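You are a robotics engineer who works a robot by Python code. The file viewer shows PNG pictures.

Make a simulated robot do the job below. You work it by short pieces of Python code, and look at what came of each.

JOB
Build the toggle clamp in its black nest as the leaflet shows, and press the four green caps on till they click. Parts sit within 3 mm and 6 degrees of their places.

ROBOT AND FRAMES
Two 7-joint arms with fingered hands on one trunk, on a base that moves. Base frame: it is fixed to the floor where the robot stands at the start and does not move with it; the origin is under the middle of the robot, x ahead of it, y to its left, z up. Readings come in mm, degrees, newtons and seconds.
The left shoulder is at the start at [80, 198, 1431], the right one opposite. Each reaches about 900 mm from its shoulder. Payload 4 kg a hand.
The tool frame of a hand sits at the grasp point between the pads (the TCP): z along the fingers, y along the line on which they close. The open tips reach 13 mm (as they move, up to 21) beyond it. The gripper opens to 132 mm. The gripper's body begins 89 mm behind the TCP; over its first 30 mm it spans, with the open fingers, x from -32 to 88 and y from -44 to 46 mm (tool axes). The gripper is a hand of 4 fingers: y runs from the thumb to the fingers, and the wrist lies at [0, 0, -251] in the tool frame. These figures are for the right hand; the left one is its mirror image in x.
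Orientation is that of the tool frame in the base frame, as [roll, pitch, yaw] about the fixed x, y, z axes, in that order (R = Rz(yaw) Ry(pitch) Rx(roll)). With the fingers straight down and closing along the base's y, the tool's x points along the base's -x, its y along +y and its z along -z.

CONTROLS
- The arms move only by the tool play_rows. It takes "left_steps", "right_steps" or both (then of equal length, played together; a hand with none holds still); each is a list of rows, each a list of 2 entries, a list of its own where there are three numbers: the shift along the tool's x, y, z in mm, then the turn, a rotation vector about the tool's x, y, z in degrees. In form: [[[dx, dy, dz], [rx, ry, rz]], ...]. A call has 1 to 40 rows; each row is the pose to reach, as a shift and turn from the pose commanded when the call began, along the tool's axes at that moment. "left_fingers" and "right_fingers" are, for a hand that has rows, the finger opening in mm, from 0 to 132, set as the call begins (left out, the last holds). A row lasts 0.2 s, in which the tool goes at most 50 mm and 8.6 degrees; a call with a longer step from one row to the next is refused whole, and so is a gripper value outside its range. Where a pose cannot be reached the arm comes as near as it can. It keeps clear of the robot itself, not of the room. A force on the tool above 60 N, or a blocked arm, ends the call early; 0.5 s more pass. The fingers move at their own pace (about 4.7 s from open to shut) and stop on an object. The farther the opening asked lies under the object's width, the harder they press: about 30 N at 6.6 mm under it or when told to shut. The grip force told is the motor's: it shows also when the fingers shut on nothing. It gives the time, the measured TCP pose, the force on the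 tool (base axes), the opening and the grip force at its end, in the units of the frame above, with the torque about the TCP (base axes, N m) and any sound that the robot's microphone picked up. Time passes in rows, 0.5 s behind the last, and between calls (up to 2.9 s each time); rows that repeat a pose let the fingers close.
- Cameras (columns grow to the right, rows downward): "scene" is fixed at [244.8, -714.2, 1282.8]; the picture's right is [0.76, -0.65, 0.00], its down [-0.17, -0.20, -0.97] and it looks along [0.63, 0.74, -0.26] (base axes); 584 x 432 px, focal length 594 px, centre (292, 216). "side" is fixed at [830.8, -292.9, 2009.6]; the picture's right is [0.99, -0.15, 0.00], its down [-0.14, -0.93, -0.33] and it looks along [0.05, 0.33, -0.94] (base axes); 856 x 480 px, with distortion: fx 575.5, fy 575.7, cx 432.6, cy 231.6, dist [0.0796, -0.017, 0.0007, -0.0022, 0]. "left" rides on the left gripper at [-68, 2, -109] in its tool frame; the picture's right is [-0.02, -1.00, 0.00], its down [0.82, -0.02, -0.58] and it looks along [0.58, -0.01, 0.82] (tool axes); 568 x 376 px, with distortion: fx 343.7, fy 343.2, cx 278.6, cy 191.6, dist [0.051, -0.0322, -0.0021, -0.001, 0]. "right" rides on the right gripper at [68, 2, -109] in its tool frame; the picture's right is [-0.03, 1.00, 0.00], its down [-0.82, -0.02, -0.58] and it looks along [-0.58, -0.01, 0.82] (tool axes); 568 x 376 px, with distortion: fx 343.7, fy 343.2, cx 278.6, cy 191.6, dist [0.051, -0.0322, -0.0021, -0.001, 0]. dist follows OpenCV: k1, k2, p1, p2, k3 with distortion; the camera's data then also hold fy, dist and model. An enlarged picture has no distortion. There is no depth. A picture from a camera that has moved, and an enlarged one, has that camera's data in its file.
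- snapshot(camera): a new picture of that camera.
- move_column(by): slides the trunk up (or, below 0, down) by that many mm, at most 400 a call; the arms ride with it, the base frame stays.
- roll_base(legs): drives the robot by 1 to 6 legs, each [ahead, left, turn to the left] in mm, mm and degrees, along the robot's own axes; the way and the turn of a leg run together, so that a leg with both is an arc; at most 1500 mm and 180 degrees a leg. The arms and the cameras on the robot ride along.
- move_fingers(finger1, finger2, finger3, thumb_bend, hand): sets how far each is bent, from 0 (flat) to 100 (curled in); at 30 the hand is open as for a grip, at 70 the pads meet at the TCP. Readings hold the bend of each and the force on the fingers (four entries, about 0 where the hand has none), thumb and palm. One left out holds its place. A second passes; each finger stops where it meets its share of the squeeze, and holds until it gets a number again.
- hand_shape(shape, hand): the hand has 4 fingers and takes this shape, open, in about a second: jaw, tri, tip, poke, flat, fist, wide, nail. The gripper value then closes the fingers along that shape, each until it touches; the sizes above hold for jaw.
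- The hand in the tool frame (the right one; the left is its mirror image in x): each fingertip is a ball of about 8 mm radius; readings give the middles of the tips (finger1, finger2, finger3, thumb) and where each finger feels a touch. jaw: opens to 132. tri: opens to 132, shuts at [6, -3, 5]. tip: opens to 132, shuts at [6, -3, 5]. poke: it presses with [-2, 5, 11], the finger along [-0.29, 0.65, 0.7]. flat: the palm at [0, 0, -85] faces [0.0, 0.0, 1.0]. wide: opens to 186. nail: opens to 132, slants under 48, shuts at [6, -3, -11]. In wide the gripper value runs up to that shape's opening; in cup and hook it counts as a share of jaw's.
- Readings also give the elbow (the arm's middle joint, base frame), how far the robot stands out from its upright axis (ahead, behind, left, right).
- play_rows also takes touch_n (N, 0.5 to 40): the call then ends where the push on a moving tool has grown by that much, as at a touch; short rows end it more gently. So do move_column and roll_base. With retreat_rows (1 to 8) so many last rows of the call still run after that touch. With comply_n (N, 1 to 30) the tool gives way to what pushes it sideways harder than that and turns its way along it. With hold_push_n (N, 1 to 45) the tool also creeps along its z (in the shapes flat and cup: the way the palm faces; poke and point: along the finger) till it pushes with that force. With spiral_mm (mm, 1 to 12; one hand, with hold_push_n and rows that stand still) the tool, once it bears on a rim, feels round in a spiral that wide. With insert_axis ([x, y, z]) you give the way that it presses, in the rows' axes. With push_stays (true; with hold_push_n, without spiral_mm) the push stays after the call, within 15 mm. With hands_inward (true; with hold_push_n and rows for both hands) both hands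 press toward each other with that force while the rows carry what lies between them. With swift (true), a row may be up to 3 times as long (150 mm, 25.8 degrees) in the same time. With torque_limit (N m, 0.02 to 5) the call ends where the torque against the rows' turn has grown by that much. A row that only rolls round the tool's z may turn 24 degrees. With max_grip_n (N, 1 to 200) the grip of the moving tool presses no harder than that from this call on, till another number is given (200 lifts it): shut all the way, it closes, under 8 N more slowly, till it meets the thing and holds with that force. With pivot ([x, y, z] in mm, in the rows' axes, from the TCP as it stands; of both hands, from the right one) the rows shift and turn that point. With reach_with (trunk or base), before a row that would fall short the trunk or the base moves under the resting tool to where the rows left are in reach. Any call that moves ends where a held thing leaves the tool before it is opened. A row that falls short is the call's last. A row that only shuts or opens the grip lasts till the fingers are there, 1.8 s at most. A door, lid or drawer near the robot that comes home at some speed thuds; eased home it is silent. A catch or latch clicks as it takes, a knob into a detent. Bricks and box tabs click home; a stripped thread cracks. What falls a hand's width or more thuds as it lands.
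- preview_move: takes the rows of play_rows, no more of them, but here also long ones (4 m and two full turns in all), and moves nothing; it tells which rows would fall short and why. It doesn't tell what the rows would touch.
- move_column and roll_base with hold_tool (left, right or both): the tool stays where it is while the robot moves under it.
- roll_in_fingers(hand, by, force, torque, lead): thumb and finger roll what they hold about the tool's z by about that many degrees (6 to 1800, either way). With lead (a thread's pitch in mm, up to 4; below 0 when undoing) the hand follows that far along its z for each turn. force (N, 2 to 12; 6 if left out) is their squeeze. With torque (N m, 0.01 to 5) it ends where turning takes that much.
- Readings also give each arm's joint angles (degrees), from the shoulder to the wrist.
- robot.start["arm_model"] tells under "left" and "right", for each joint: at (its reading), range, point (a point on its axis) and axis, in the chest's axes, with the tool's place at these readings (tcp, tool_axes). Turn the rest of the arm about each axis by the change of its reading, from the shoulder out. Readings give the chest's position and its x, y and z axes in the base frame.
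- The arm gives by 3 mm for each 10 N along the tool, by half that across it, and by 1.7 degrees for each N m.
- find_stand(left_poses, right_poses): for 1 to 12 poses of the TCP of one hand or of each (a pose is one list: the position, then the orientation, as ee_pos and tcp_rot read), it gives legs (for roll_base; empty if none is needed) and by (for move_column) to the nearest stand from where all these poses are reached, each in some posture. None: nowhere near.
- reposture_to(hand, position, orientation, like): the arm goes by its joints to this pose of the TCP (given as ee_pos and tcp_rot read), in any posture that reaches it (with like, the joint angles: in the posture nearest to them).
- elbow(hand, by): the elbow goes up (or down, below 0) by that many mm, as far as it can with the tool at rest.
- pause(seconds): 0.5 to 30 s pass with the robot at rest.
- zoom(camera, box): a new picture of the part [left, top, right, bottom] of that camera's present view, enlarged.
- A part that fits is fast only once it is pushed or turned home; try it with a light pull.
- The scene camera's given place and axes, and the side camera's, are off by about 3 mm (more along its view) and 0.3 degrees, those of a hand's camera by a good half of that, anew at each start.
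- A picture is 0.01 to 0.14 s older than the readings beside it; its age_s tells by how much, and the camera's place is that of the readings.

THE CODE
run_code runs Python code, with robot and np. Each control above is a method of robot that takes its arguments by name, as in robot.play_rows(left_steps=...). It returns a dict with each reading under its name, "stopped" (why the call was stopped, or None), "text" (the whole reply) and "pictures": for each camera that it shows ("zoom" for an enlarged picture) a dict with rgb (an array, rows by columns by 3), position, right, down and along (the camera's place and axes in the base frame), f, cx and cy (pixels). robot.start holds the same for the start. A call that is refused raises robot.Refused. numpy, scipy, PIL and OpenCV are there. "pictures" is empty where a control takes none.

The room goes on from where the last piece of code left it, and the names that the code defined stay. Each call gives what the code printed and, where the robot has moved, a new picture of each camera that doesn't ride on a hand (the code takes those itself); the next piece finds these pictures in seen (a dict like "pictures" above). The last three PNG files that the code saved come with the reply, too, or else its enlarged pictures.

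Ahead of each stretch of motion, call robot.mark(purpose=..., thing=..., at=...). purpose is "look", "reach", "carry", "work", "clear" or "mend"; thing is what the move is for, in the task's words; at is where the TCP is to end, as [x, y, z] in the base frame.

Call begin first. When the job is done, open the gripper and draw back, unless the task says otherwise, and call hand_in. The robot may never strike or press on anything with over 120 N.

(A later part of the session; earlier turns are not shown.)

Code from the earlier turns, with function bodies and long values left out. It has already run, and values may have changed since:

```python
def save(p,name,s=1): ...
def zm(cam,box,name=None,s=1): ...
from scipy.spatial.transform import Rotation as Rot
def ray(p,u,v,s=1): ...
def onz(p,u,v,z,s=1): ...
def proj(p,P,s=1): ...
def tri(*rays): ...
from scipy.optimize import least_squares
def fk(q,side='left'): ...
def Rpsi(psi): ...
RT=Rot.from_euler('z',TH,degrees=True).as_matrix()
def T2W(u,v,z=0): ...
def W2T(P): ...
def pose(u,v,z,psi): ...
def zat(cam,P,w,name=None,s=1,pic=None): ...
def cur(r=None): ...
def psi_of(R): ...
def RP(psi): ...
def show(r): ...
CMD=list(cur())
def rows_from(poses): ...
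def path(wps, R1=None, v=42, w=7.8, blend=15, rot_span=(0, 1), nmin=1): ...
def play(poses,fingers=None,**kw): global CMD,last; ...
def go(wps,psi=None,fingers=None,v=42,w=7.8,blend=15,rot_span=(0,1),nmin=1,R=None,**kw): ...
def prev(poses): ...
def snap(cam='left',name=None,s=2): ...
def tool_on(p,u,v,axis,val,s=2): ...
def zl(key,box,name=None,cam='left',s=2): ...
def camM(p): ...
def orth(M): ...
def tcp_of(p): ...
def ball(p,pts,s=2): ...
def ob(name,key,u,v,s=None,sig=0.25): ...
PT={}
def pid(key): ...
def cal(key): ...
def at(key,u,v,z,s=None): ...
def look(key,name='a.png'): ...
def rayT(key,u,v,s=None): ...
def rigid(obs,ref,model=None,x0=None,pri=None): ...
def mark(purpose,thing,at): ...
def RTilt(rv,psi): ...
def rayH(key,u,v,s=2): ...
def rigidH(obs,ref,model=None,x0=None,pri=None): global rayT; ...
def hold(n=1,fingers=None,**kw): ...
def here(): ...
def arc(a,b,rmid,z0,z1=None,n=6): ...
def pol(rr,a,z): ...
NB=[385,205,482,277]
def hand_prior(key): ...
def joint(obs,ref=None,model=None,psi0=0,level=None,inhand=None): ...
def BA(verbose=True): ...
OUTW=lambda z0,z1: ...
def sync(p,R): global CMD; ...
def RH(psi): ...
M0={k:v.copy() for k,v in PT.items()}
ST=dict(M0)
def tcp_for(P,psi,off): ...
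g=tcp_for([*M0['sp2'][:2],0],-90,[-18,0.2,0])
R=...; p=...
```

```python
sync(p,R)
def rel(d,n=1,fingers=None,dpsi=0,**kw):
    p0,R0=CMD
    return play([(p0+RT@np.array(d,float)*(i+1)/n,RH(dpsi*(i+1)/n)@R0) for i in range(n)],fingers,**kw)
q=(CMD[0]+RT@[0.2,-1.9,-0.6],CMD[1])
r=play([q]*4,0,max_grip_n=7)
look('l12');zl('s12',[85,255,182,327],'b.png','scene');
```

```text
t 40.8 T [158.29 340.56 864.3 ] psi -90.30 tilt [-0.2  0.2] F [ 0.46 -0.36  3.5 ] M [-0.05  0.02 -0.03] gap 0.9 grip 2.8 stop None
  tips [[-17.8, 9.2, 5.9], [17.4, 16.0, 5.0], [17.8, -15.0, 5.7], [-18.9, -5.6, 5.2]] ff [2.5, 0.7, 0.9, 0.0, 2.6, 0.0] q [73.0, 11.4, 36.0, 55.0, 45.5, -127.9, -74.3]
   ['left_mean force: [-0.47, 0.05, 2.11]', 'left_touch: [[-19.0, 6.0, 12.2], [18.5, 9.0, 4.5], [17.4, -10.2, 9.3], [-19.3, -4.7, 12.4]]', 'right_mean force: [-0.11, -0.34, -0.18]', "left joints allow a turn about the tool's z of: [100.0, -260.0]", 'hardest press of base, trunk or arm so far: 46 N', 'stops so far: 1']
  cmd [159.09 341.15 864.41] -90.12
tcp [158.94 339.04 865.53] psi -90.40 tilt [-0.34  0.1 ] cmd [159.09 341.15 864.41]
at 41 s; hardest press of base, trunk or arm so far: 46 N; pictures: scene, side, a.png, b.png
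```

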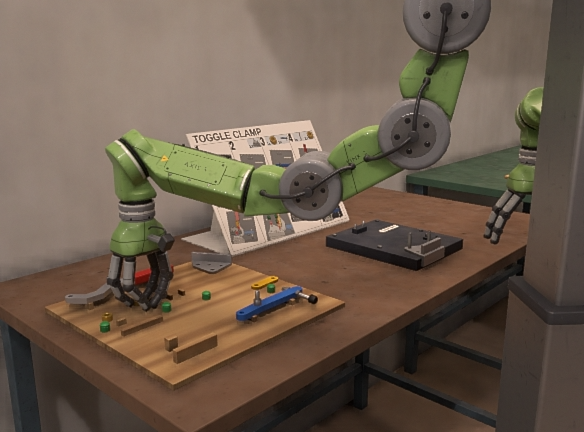

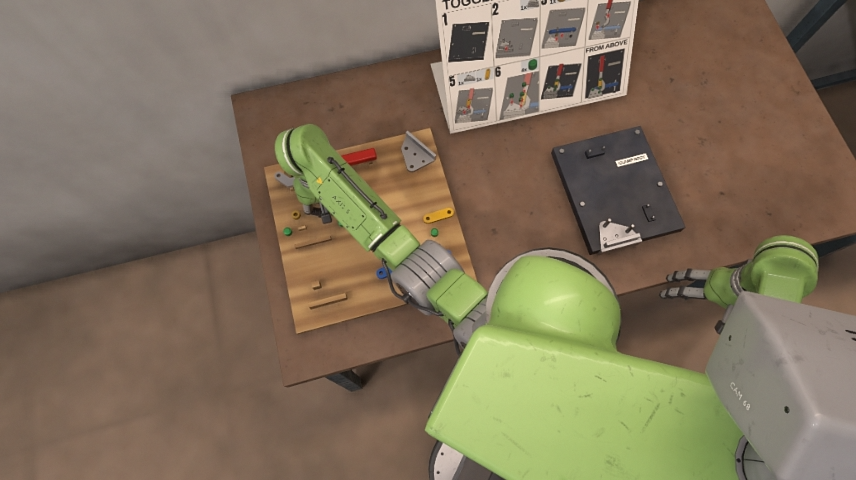

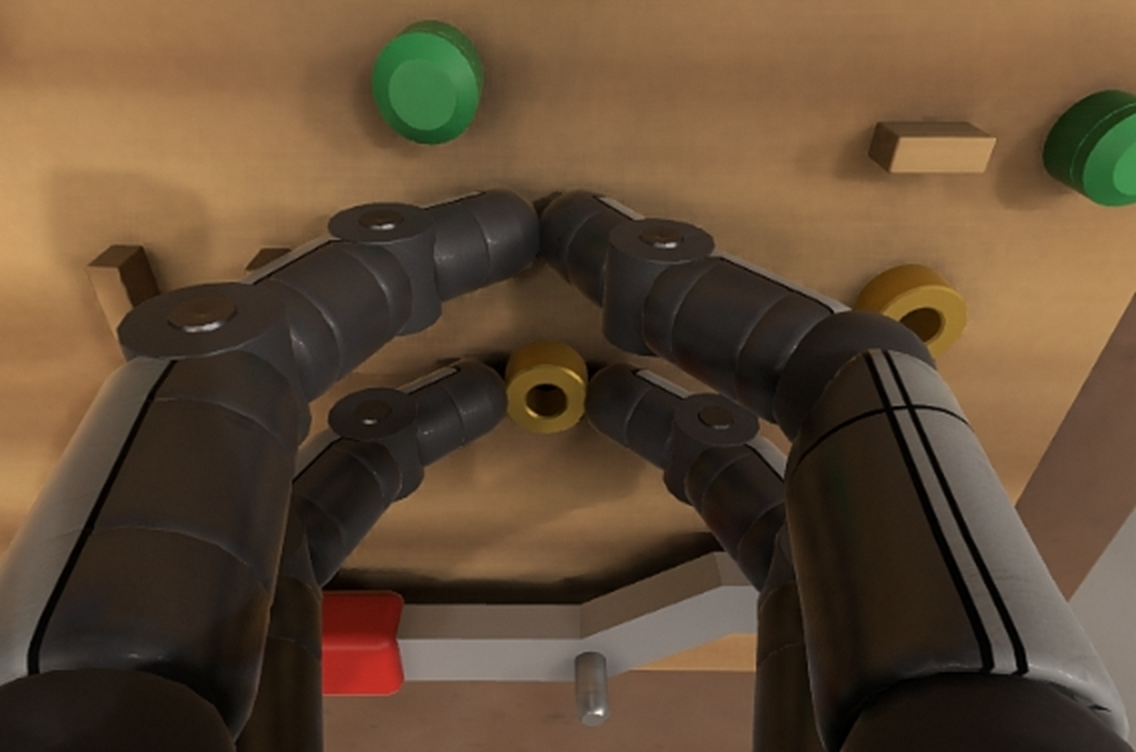

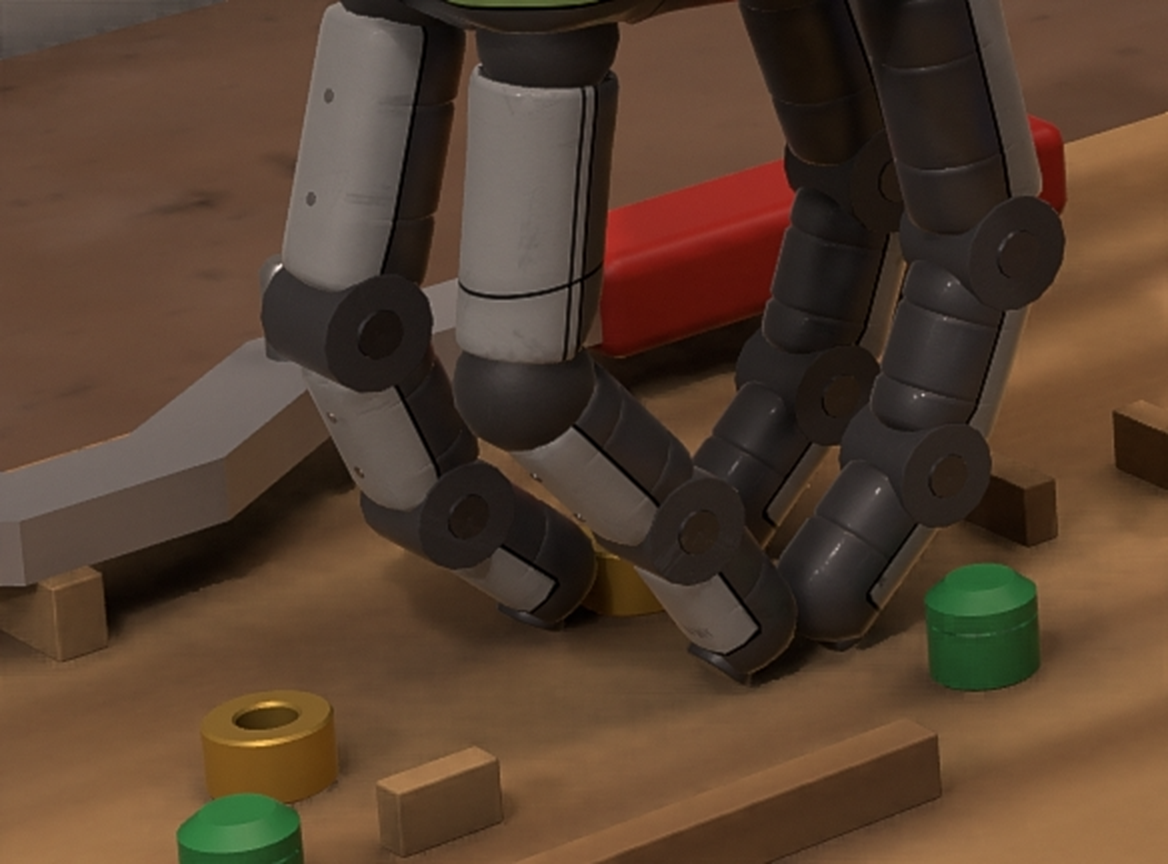

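```python
mark('carry','brass spacer',(747.9,99.5,888))
p0,R0=CMD
r=play([(p0+[0,0,z],R0) for z in [0,0,2,6,13,22,30]],0,max_grip_n=12)
look('l13');zl('s13',[85,240,182,312],'b.png','scene');zl('l13a',[180,140,360,260],'c.png');
```

```text
t 43.2 T [158.02 339.99 894.1 ] psi -90.30 tilt [-0.1  0.1] F [ 0.3  -0.03 -0.7 ] M [ 0.02 -0.02  0.02] gap 2.9 grip 3.3 stop None
  tips [[-17.8, 8.0, 5.1], [17.5, 14.9, 6.4], [18.6, -13.7, 5.0], [-17.7, -5.3, 5.5]] ff [0.0, 3.2, 3.2, 0.1, 0.0, 0.0] q [73.2, 10.2, 41.3, 54.5, 49.8, -134.3, -70.3]
   ['left_touch: [-, [17.4, 9.2, 6.0], [18.9, -8.4, 6.4], -]', "left joints allow a turn about the tool's z of: [110.0, -250.0]", 'hardest press of base, trunk or arm so far: 46 N', 'stops so far: 1']
  cmd [159.09 341.15 894.41] -90.12
tcp [157.94 339.92 894.21] psi -90.21 tilt [-0.07  0.01] cmd [159.09 341.15 894.41]
at 43 s; hardest press of base, trunk or arm so far: 46 N; pictures: scene, side, a.png, b.png, c.png
```

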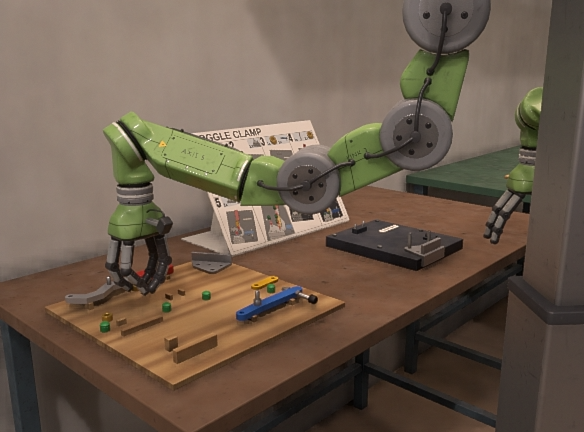

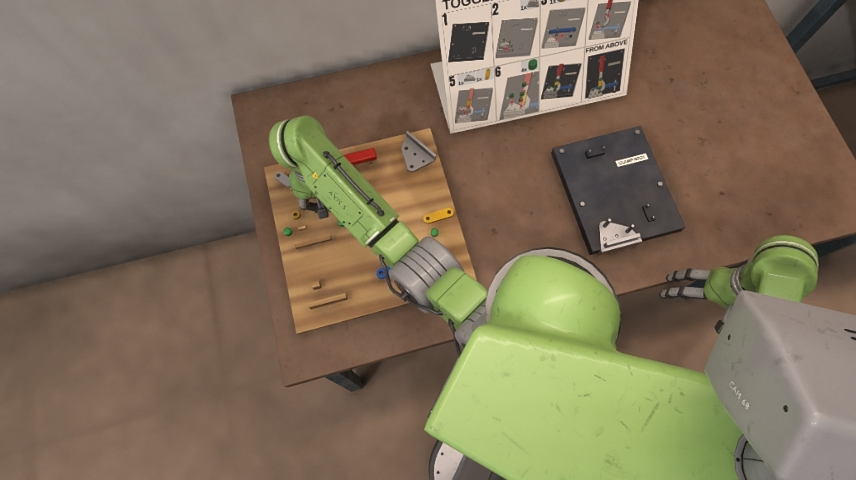

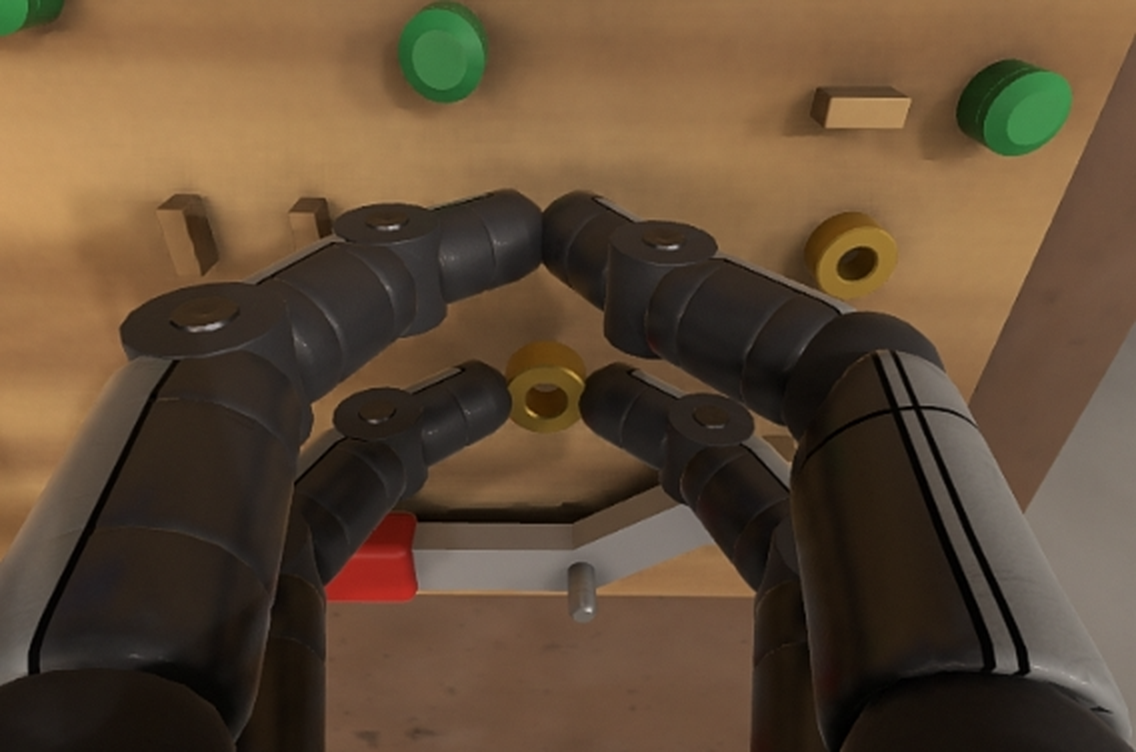

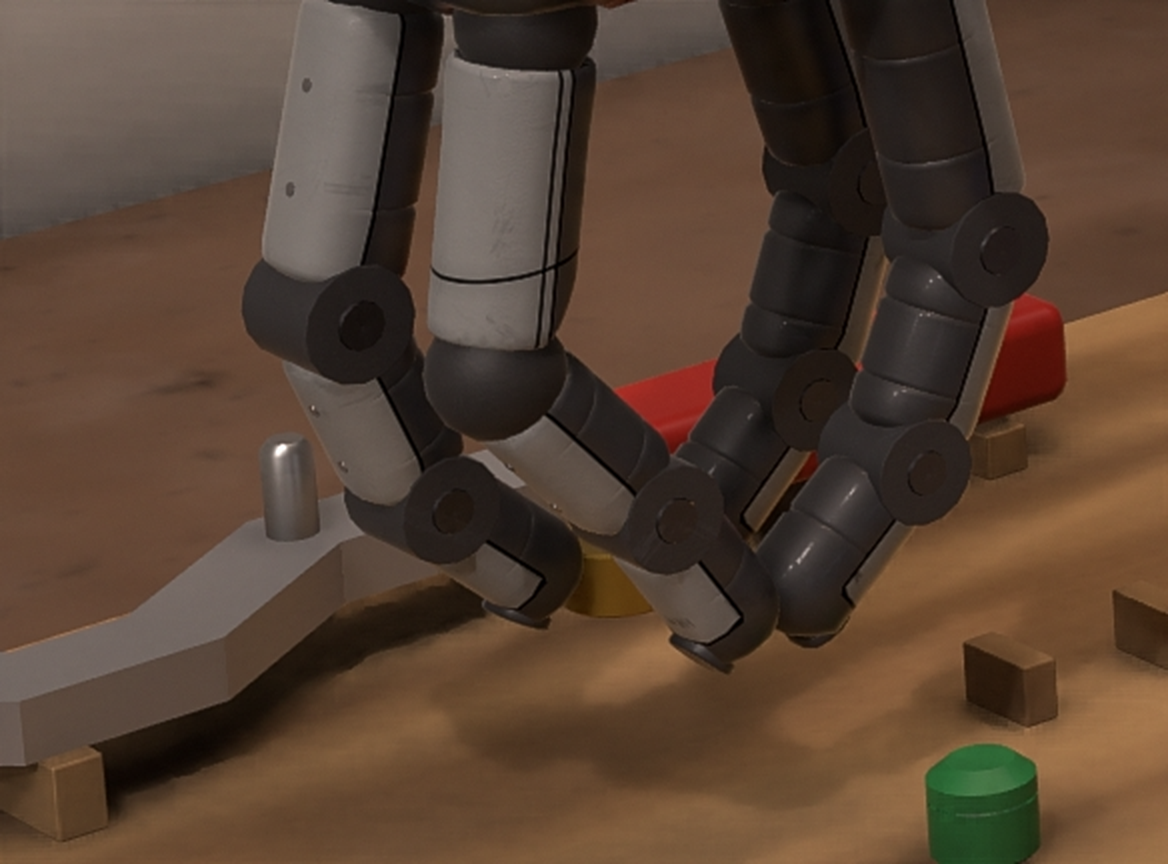

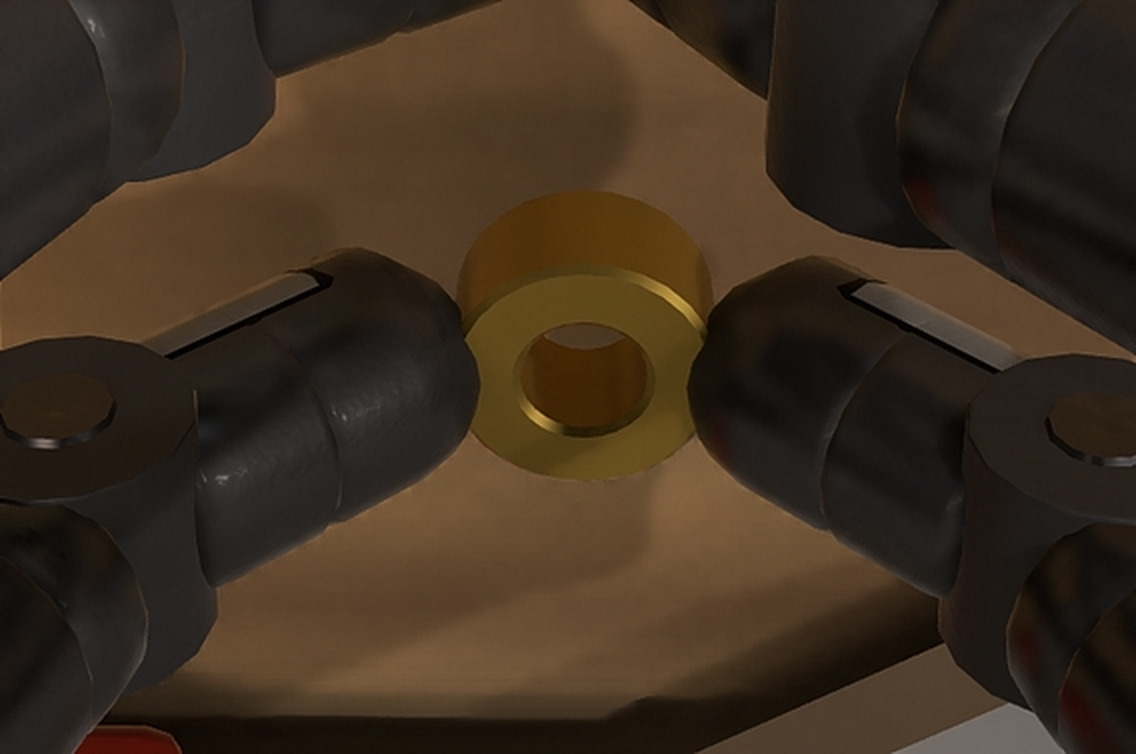

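```python
def inH(key,u,v,Zh,s=2):
    c,d=rayH(key,u,v,s);return c+d*(Zh-c[2])/d[2]
spH=inH('l13a',586,378,-6.3);print(spH)
sync(*hand_prior('l13'))
INW=lambda z0,z1:[pol(430,72,z0),pol(422,54,(z0+z1)/2),pol(408,40,z1)]
def soft(ps):  # one more short row at the end so that the arm has settled
    (a,Ra),(b,Rb_)=ps[-2],ps[-1]
    return ps[:-1]+[(a+(b-a)*0.8,Rb_),ps[-1]]
g=tcp_for(M0['B']+[0,0,10],-90,spH);print(g)
ps=soft(path([here()+[10,0,25]]+INW(938,945)+[g+[0,0,20],g+[0,0,7]],RP(-90),blend=12));print(len(ps));prev(ps)
r=play(ps);look('l14');zl('s14',NB,'b.png','scene');zl('l14a',[180,130,360,250],'c.png');
```

```text
[-18.5    0.38  -6.3 ]
[747.5   99.05 921.69]
20
every row is in reach
left fingertips at the last pose, as now bent (base frame): [[1301.0, 6.0, 923.0], [1304.0, 43.0, 922.0], [1275.0, 40.0, 922.0], [1288.0, 5.0, 923.0]]
t 48.1 T [748.9   97.77 928.2 ] psi -90.50 tilt [-0.2 -0.1] F [-0.22 -0.18  0.  ] M [-0.02  0.    0.01] gap 2.5 grip 3.0 stop None
  tips [[-17.8, 8.0, 5.1], [17.5, 14.9, 6.4], [18.6, -13.7, 5.0], [-17.7, -5.3, 5.5]] ff [0.0, 3.1, 3.1, 0.0, 0.0, 0.1] q [-18.8, -24.8, 81.5, 50.4, 51.6, -136.9, 23.5]
   ['left_touch: [-, [17.5, 9.0, 5.8], [19.2, -8.2, 5.8], -]', "left joints allow a turn about the tool's z of: [210.0, -150.0]", 'hardest press of base, trunk or arm so far: 46 N', 'stops so far: 1']
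  cmd [747.5   99.05 928.69] -90.00
tcp [747.58  98.63 927.12] psi -90.44 tilt [-0.28  0.01] cmd [747.5   99.05 928.69]
at 48 s; hardest press of base, trunk or arm so far: 46 N; pictures: scene, side, a.png, b.png, c.png
```

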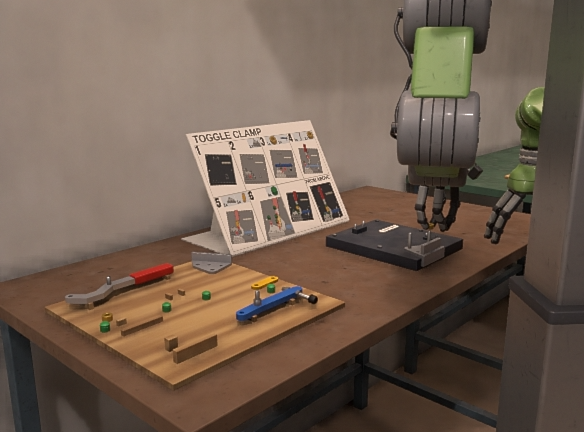

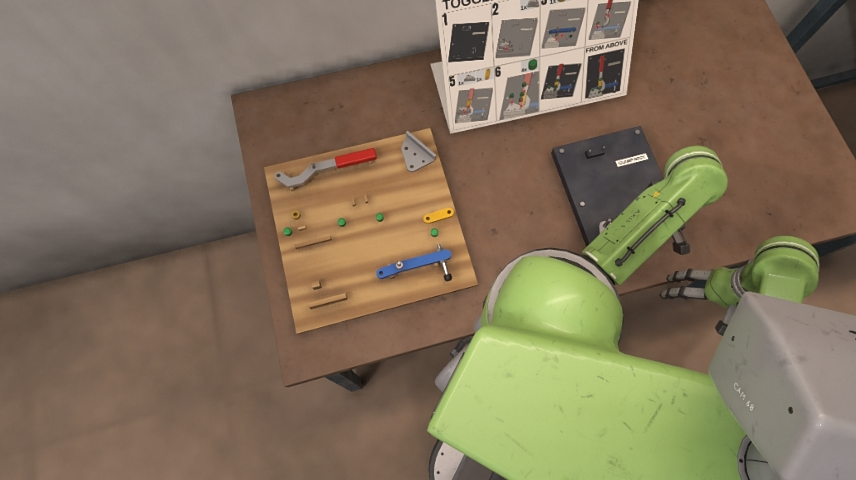

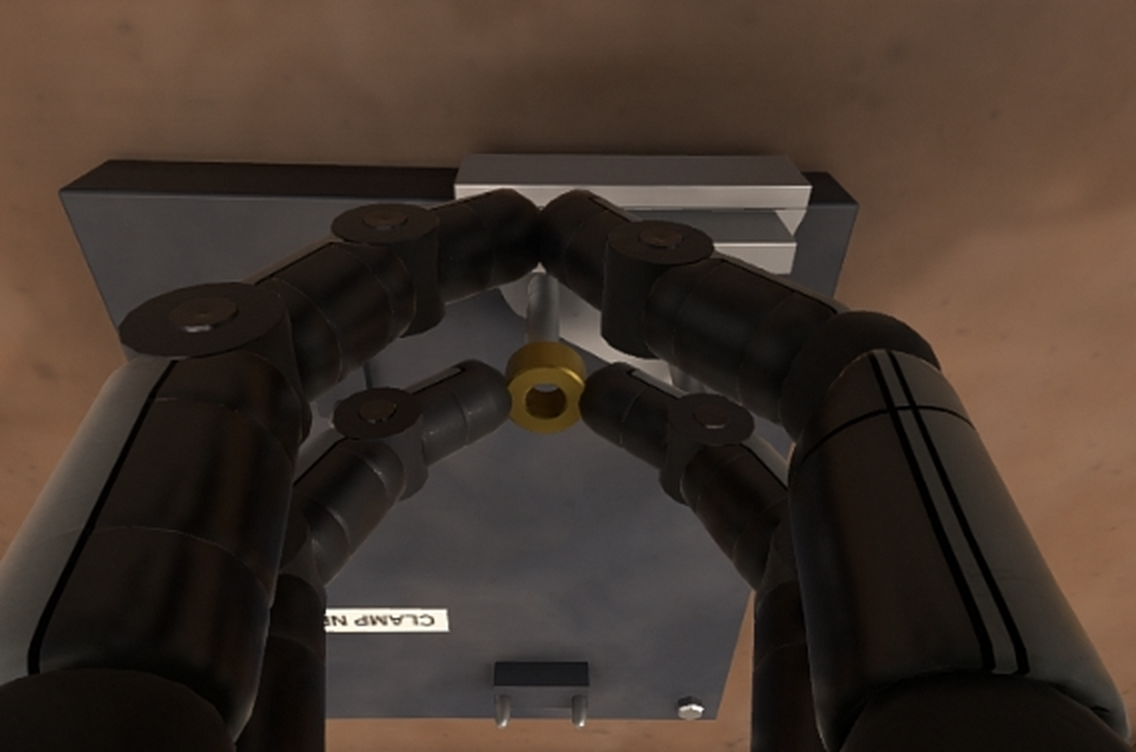

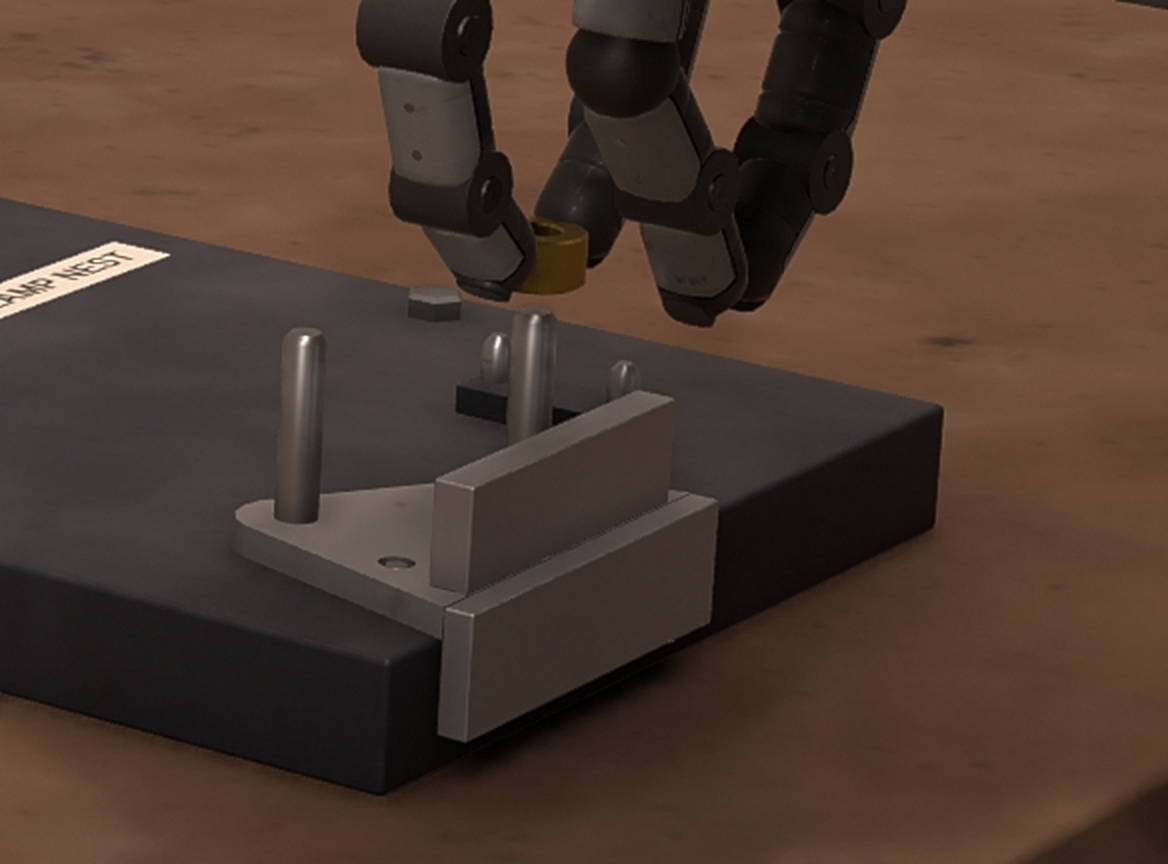

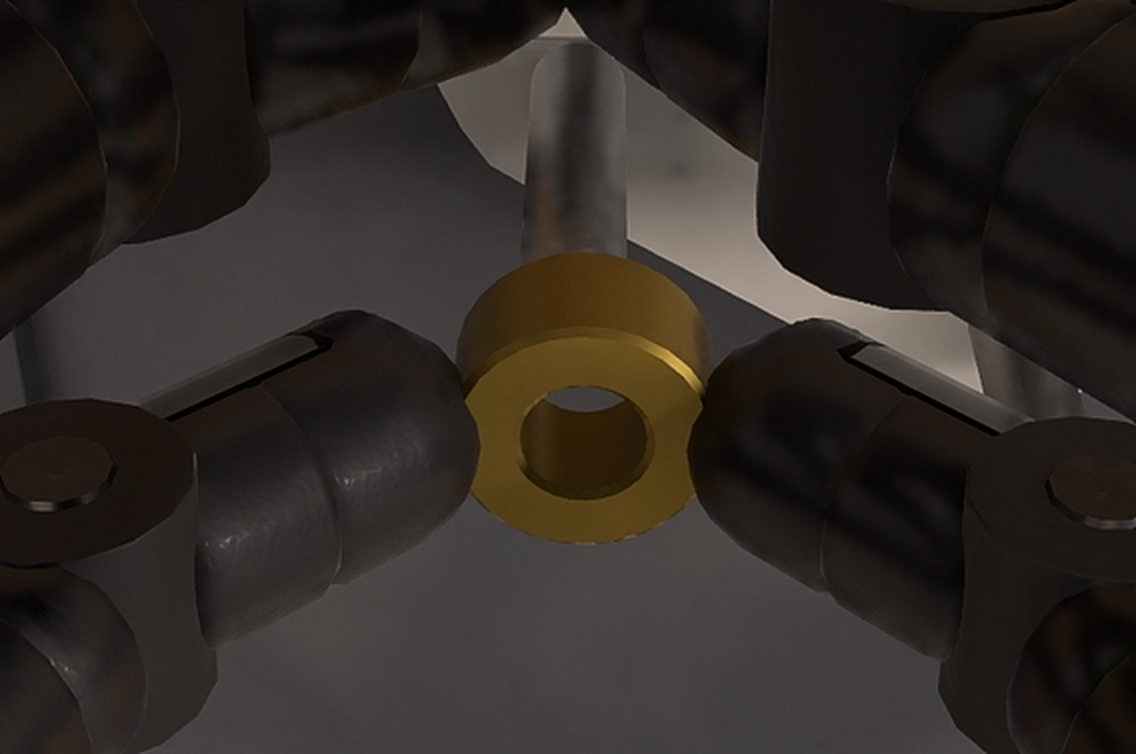

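```python
def joint(obs,ref=None,model=None,psi0=0,level=None,inhand=None,sp=0.8,sr=0.2):
    model=model or M0;key=[o[2] for o in obs if o[2][0]=='l'][0];p0,R0=hand_prior(key)
    rs=[(rayH if o[2][0]=='l' else rayT)(*o[2:]) for o in obs]
    def un(x): return p0+x[:3],Rot.from_rotvec(x[3:6],degrees=True).as_matrix()@R0,p0+x[6:9],Rot.from_rotvec(x[9:],degrees=True).as_matrix()@RH(psi0)
    def f(x,full=False):
        p,R,q,Q=un(x);E=[]
        for o,(c,d) in zip(obs,rs):
            sg=0.2
            if o[2][0]=='l': c=p+R@c;d=R@d;sg=0.25 if o[2][-1].isdigit() else 0.12
            if o[0]=='L':
                ax,val,z=o[1];E.append(np.array([((c+d*(z-c[2])/d[2])[ax]-val)/0.25]));continue
            X=Q@(model[o[1]]-ref)+q if o[0] in'PE' else np.array(ST[o[1]] if isinstance(o[1],str) else o[1])
            if o[0] in 'VE':
                n=np.cross(d,[0,0,1] if o[0]=='V' else Q@model[o[1]+'_d']);E.append(np.array([(X-c)@n/np.linalg.norm(n)/sg]));continue
            E.append(np.cross(X-c,d)/sg)
        if full: return [round(float(np.linalg.norm(e)),1) for e in E]
        E+=[x[:3]/sp,x[3:6]/sr,x[6:]*1e-4]
        if level: E.append(x[9:11]/level)
        if inhand: E.append(inhand(R.T@(q-p),R.T@Q))
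        return np.concatenate(E)
    s=least_squares(f,np.zeros(12));p,R,q,Q=un(s.x)
    print('hand',p,'d',s.x[:6],'cmd',here(),'res/sig',f(s.x,True))
    if ref is None: return p,R
    print('part',q,'rot',s.x[9:],'in hand',R.T@(q-p),Rot.from_matrix(R.T@Q).as_rotvec(degrees=True))
    return (lambda X:Q@(np.array(X)-ref)+q),p,R
O3=np.zeros(3);PM={'c':O3}
Ts,p,R=joint([('S','n_fl','l14',858,206),('S','n_fr','l14',60,191),('S','Nrib_fl','l14',795,243),('S','Nrib_bl','l14',791,274),('S','nh1','l14',580,725),('S','nh2','l14',501,725),('S','n_bl','l14',716,719),('V','B','l14a',575,250),('P','c','l14a',586,441),('P','c','s14',540.5,232)],O3,PM)
print(ST['B']-Ts(O3))
```

```text
hand [746.15  97.6  928.34] d [-2.09 -0.6   0.68  0.21 -0.15  0.2 ] cmd [747.5   99.05 928.69] res/sig [1.1, 1.5, 3.0, 0.7, 1.9, 2.7, 3.3, 1.2, 1.3, 2.2]
part [746.66 117.01 920.7 ] rot [0. 0. 0.] in hand [-19.39   0.43  -7.7 ] [-0.06 -0.21 90.27]
[  1.23   0.54 -15.3 ]
at 48 s; hardest press of base, trunk or arm so far: 46 N; pictures: none, as the robot has not moved
```

```python
for k,uv in {'n_fl':(858,206),'n_fr':(60,191),'Nrib_fl':(795,243),'Nrib_bl':(791,274),'nh1':(580,725),'nh2':(501,725),'n_bl':(716,719)}.items(): ob(k,'l14',*uv,sig=0.35)
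sync(p,R);h=here()
p0,R0=CMD;d=RT@[1.2,0.85,0]
r=play([(p0+d+[0,0,-z],R0) for z in [1.5,3.5,6,9,13,18,23,28,33,37,39,40]],touch_n=2.5)
look('l15');zl('s15',NB,'b.png','scene');
```

```text
t 50.7 T [748.23  98.05 888.  ] psi -90.40 tilt [-0.2  0. ] F [-0.31  0.84 -0.6 ] M [-0.01 -0.01  0.04] gap 2.5 grip 3.3 stop None
  tips [[-17.8, 8.0, 5.1], [17.5, 14.9, 6.4], [18.6, -13.7, 5.0], [-17.7, -5.3, 5.5]] ff [0.1, 3.1, 3.4, 0.0, 0.0, 0.0] q [-19.0, -23.2, 74.4, 51.8, 46.5, -129.5, 18.7]
   ['left_touch: [-, [18.7, 9.1, 6.0], [18.6, -7.9, 5.8], -]', "left joints allow a turn about the tool's z of: [210.0, -160.0]", 'hardest press of base, trunk or arm so far: 46 N', 'stops so far: 1']
  cmd [747.35  98.45 888.34] -90.27
tcp [749.4   97.88 888.74] psi -90.46 tilt [-0.28  0.2 ] cmd [747.35  98.45 888.34]
at 51 s; hardest press of base, trunk or arm so far: 46 N; pictures: scene, side, a.png, b.png
```

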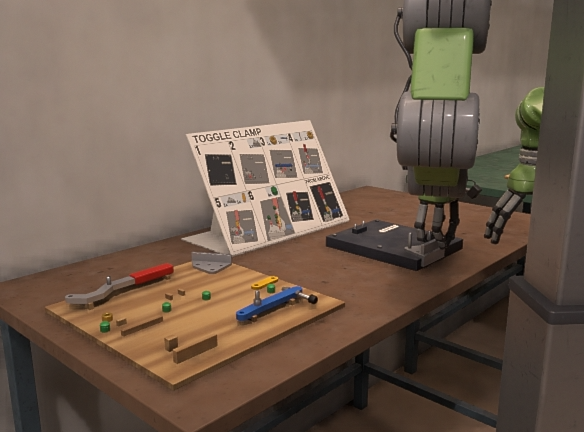

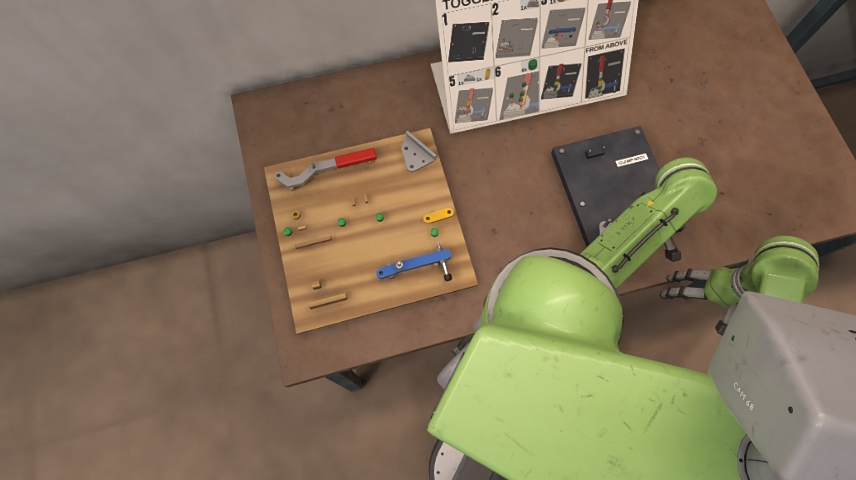

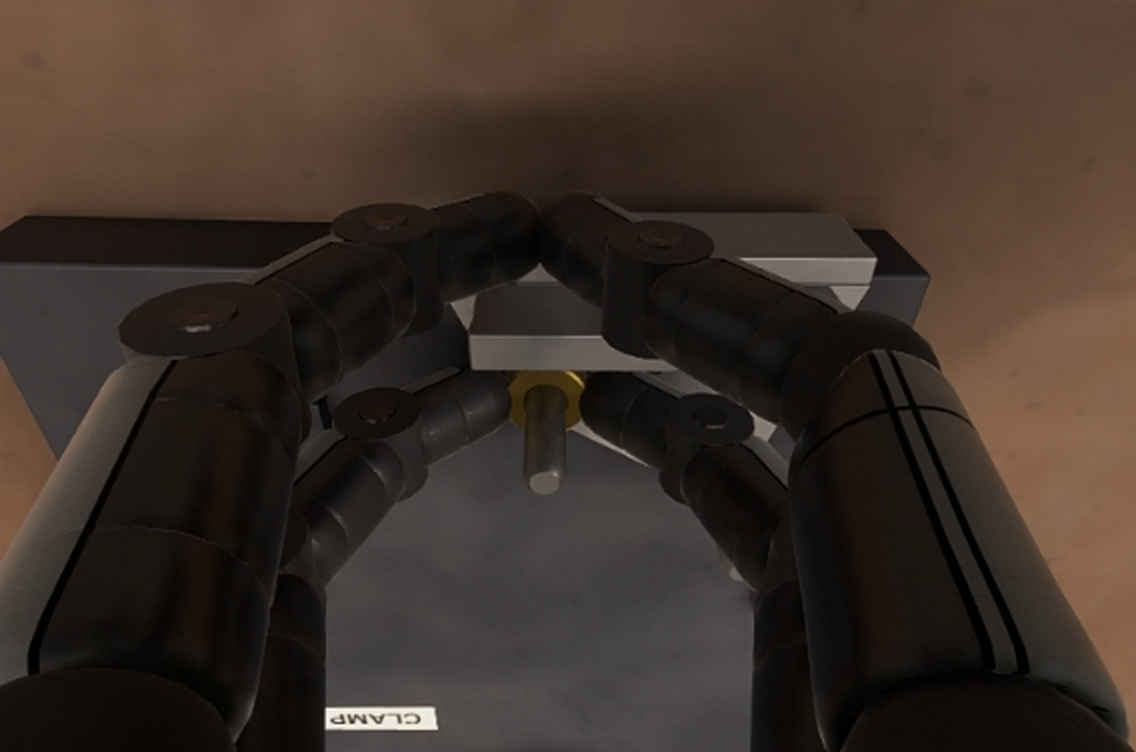

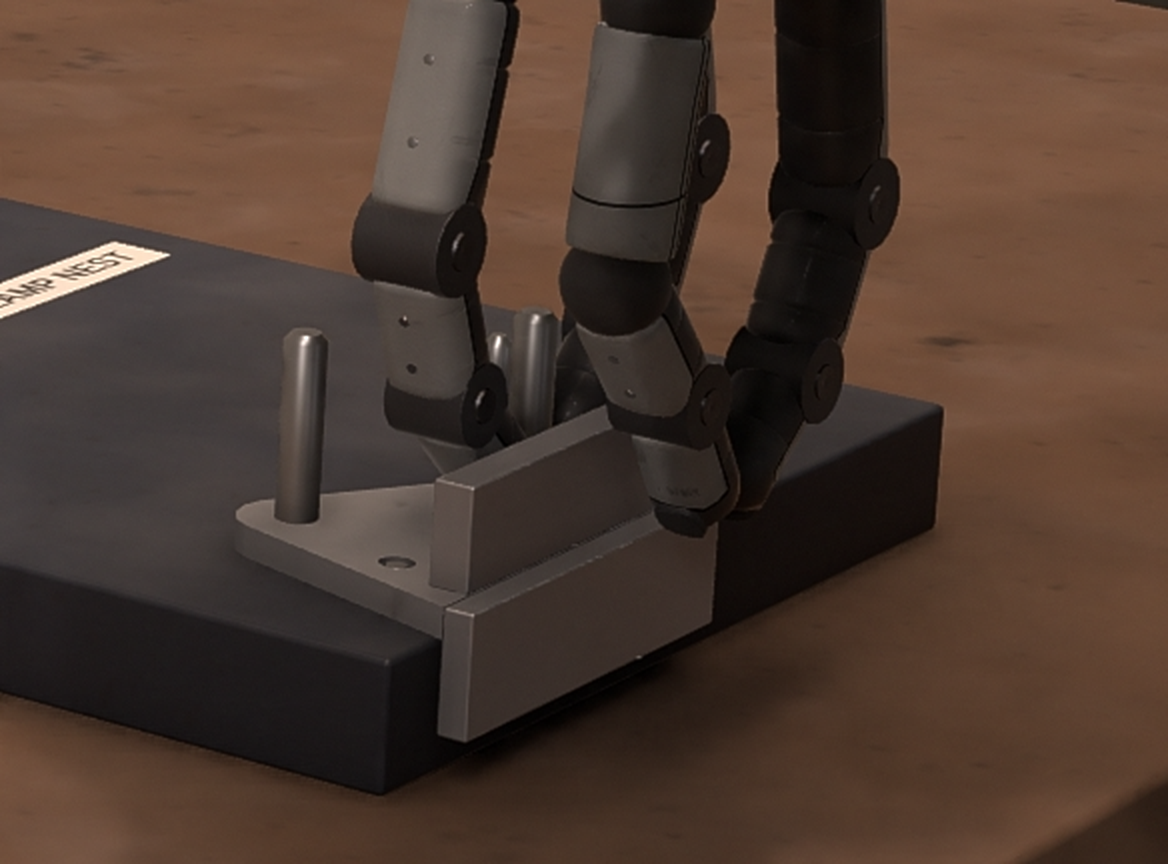

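```python
ob('B','l15',544.5,484);ob('n_fl','l15',930,276);ob('Nrib_fr','l15',470,335);ob('Nrib_br','l15',471,368)
mark('clear','brass spacer',(742,118,935))
r=hold(1,28,max_grip_n=200)
h=here();r=go([h+[0,0,36],h+[-3,14,48]],fingers=28,v=22,blend=5)
mark('reach','blue clamp arm',(305,168.6,872))
r=robot.hand_shape(shape='jaw',hand='left');last=r;show(r)
look('l16');zl('l16a',[150,60,420,240],'b.png')
```

```text
t 52.0 T [748.22  97.95 887.6 ] psi -90.40 tilt [-0.2  0. ] F [ 0.11 -0.82  0.3 ] M [-0.03 -0.01  0.03] gap 27.3 grip 0.1 stop None
  tips [[-17.9, 21.3, 5.2], [18.7, 21.3, 5.4], [17.9, -21.9, 5.0], [-18.4, -22.1, 5.3]] ff [0.1, 0.0, 0.1, 0.1, 0.0, 0.0] q [-19.0, -23.3, 74.4, 51.8, 46.4, -129.3, 18.5]
   ['left_mean force: [0.08, 0.26, 0.06]', 'right_mean force: [0.06, 0.29, 0.04]', "left joints allow a turn about the tool's z of: [210.0, -160.0]", 'hardest press of base, trunk or arm so far: 46 N', 'stops so far: 1']
  cmd [747.35  98.45 888.34] -90.27
t 53.5 T [746.64 111.32 936.6 ] psi -90.40 tilt [-0.1  0. ] F [ 0.7  -0.08 -0.7 ] M [-0.02 -0.01 -0.02] gap 26.9 grip 0.0 stop None
  tips [[-17.9, 21.3, 5.2], [18.7, 21.3, 5.4], [17.9, -21.9, 5.0], [-18.4, -22.1, 5.3]] ff [0.0, 0.1, 0.1, 0.1, 0.1, 0.0] q [-17.0, -23.1, 81.3, 50.3, 53.3, -139.2, 23.4]
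   ["left joints allow a turn about the tool's z of: [210.0, -150.0]", 'hardest press of base, trunk or arm so far: 46 N', 'stops so far: 1']
  cmd [744.35 112.45 936.34] -90.27
t 54.4 T [746.77 111.51 936.8 ] psi -90.40 tilt [-0.2  0. ] F [-0.22 -0.18  0.  ] M [ 0.03 -0.02 -0.01] gap 124.7 grip 0.1 stop None
  tips [[-17.5, 72.9, 5.1], [18.1, 72.9, 5.6], [17.8, -72.1, 5.9], [-17.7, -74.1, 5.6]] ff [0.0, 0.1, 0.1, 0.0, 0.0, 0.1] q [-17.0, -23.0, 81.4, 50.2, 53.3, -139.3, 23.4]
   ['hardest press of base, trunk or arm so far: 46 N', 'stops so far: 1']
tcp [745.53 111.22 936.33] psi -90.36 tilt [-0.27  0.1 ] cmd [744.35 112.45 936.34]
at 54 s; hardest press of base, trunk or arm so far: 46 N; pictures: scene, side, a.png, b.png
```

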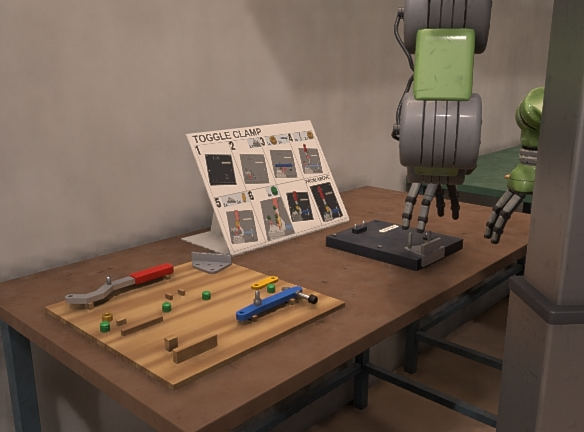

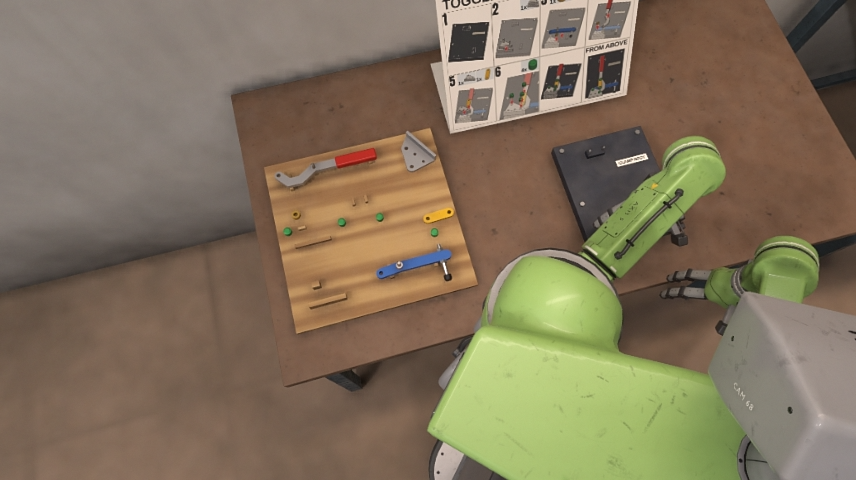

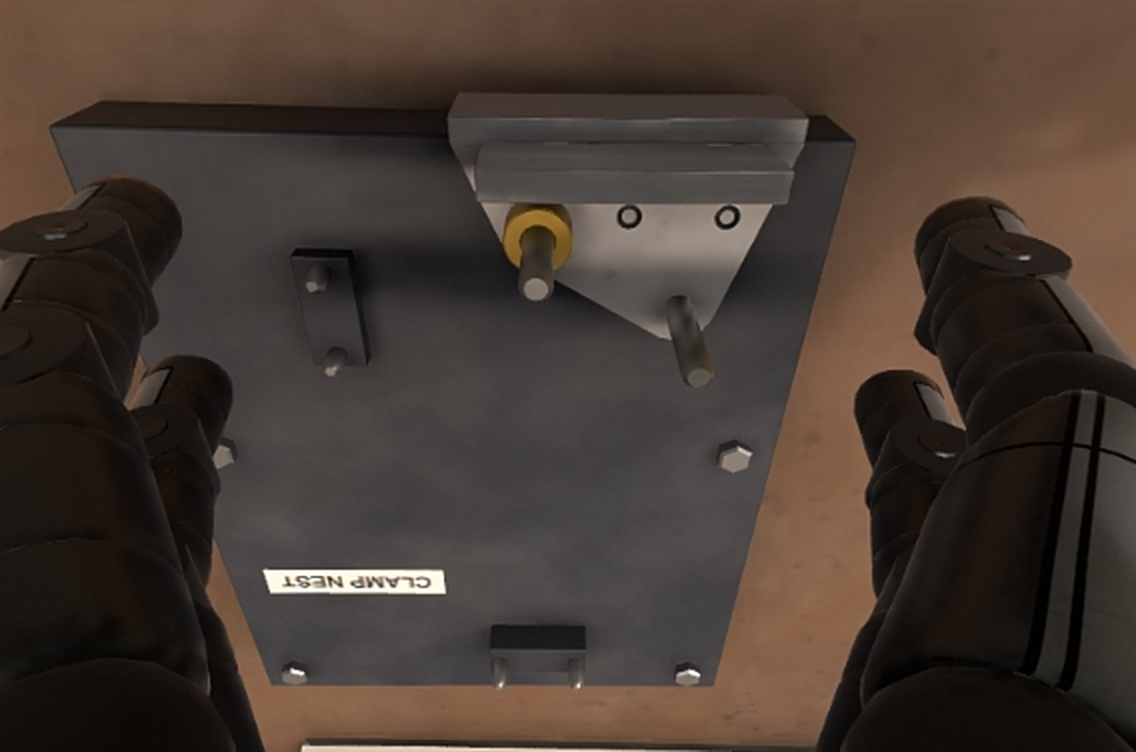

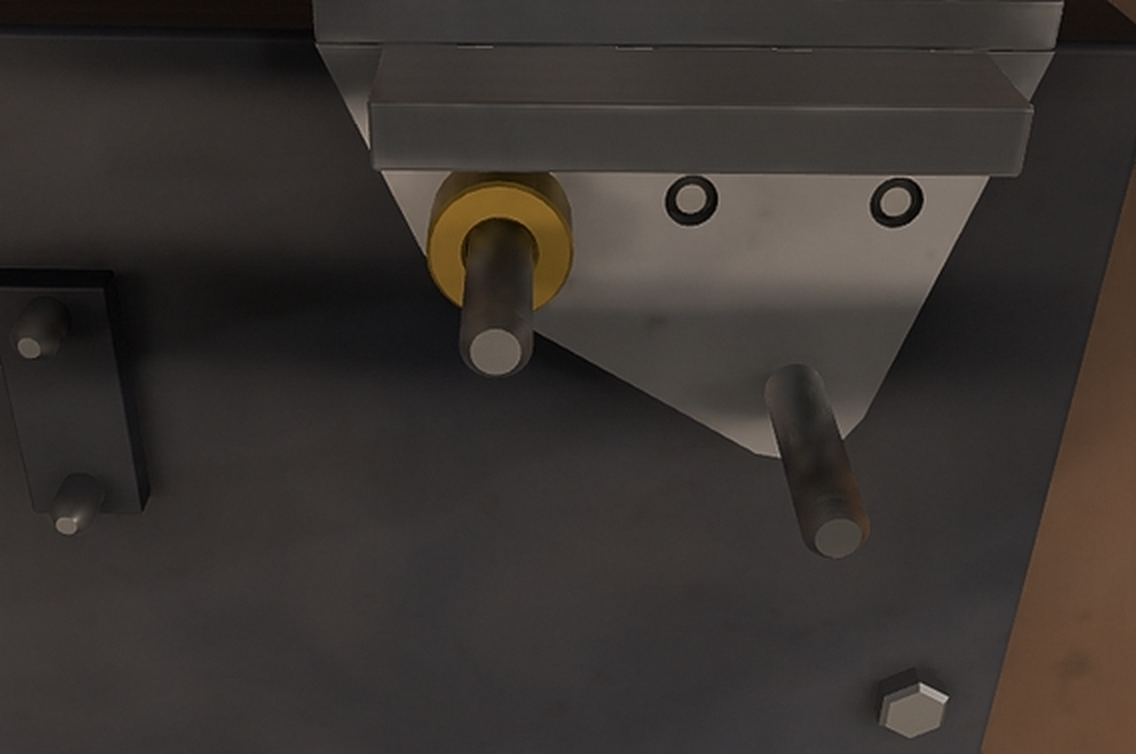

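```python
zl('l16b',[120,225,370,376],'a.png')
for k,uv in {'B':(495,352),'A':(838,538),'np1':(896,201),'np2':(691,199.5),'na2':(29,347.5),'na1':(66,525.5),'boltL':(912,715),'Nrib_fr':(369,102),'Nrib_br':(372,169),'Nrib_fl':(1034,109),'Nrib_bl':(1022,176)}.items(): ob(k,'l16a',*uv,sig=0.12)
for k,uv in {'n_fl':(855,142),'n_fr':(50,127),'n_bl':(714,686)}.items(): ob(k,'l16',*uv,sig=0.4)
```

```text
at 54 s; hardest press of base, trunk or arm so far: 46 N; pictures: a.png
```

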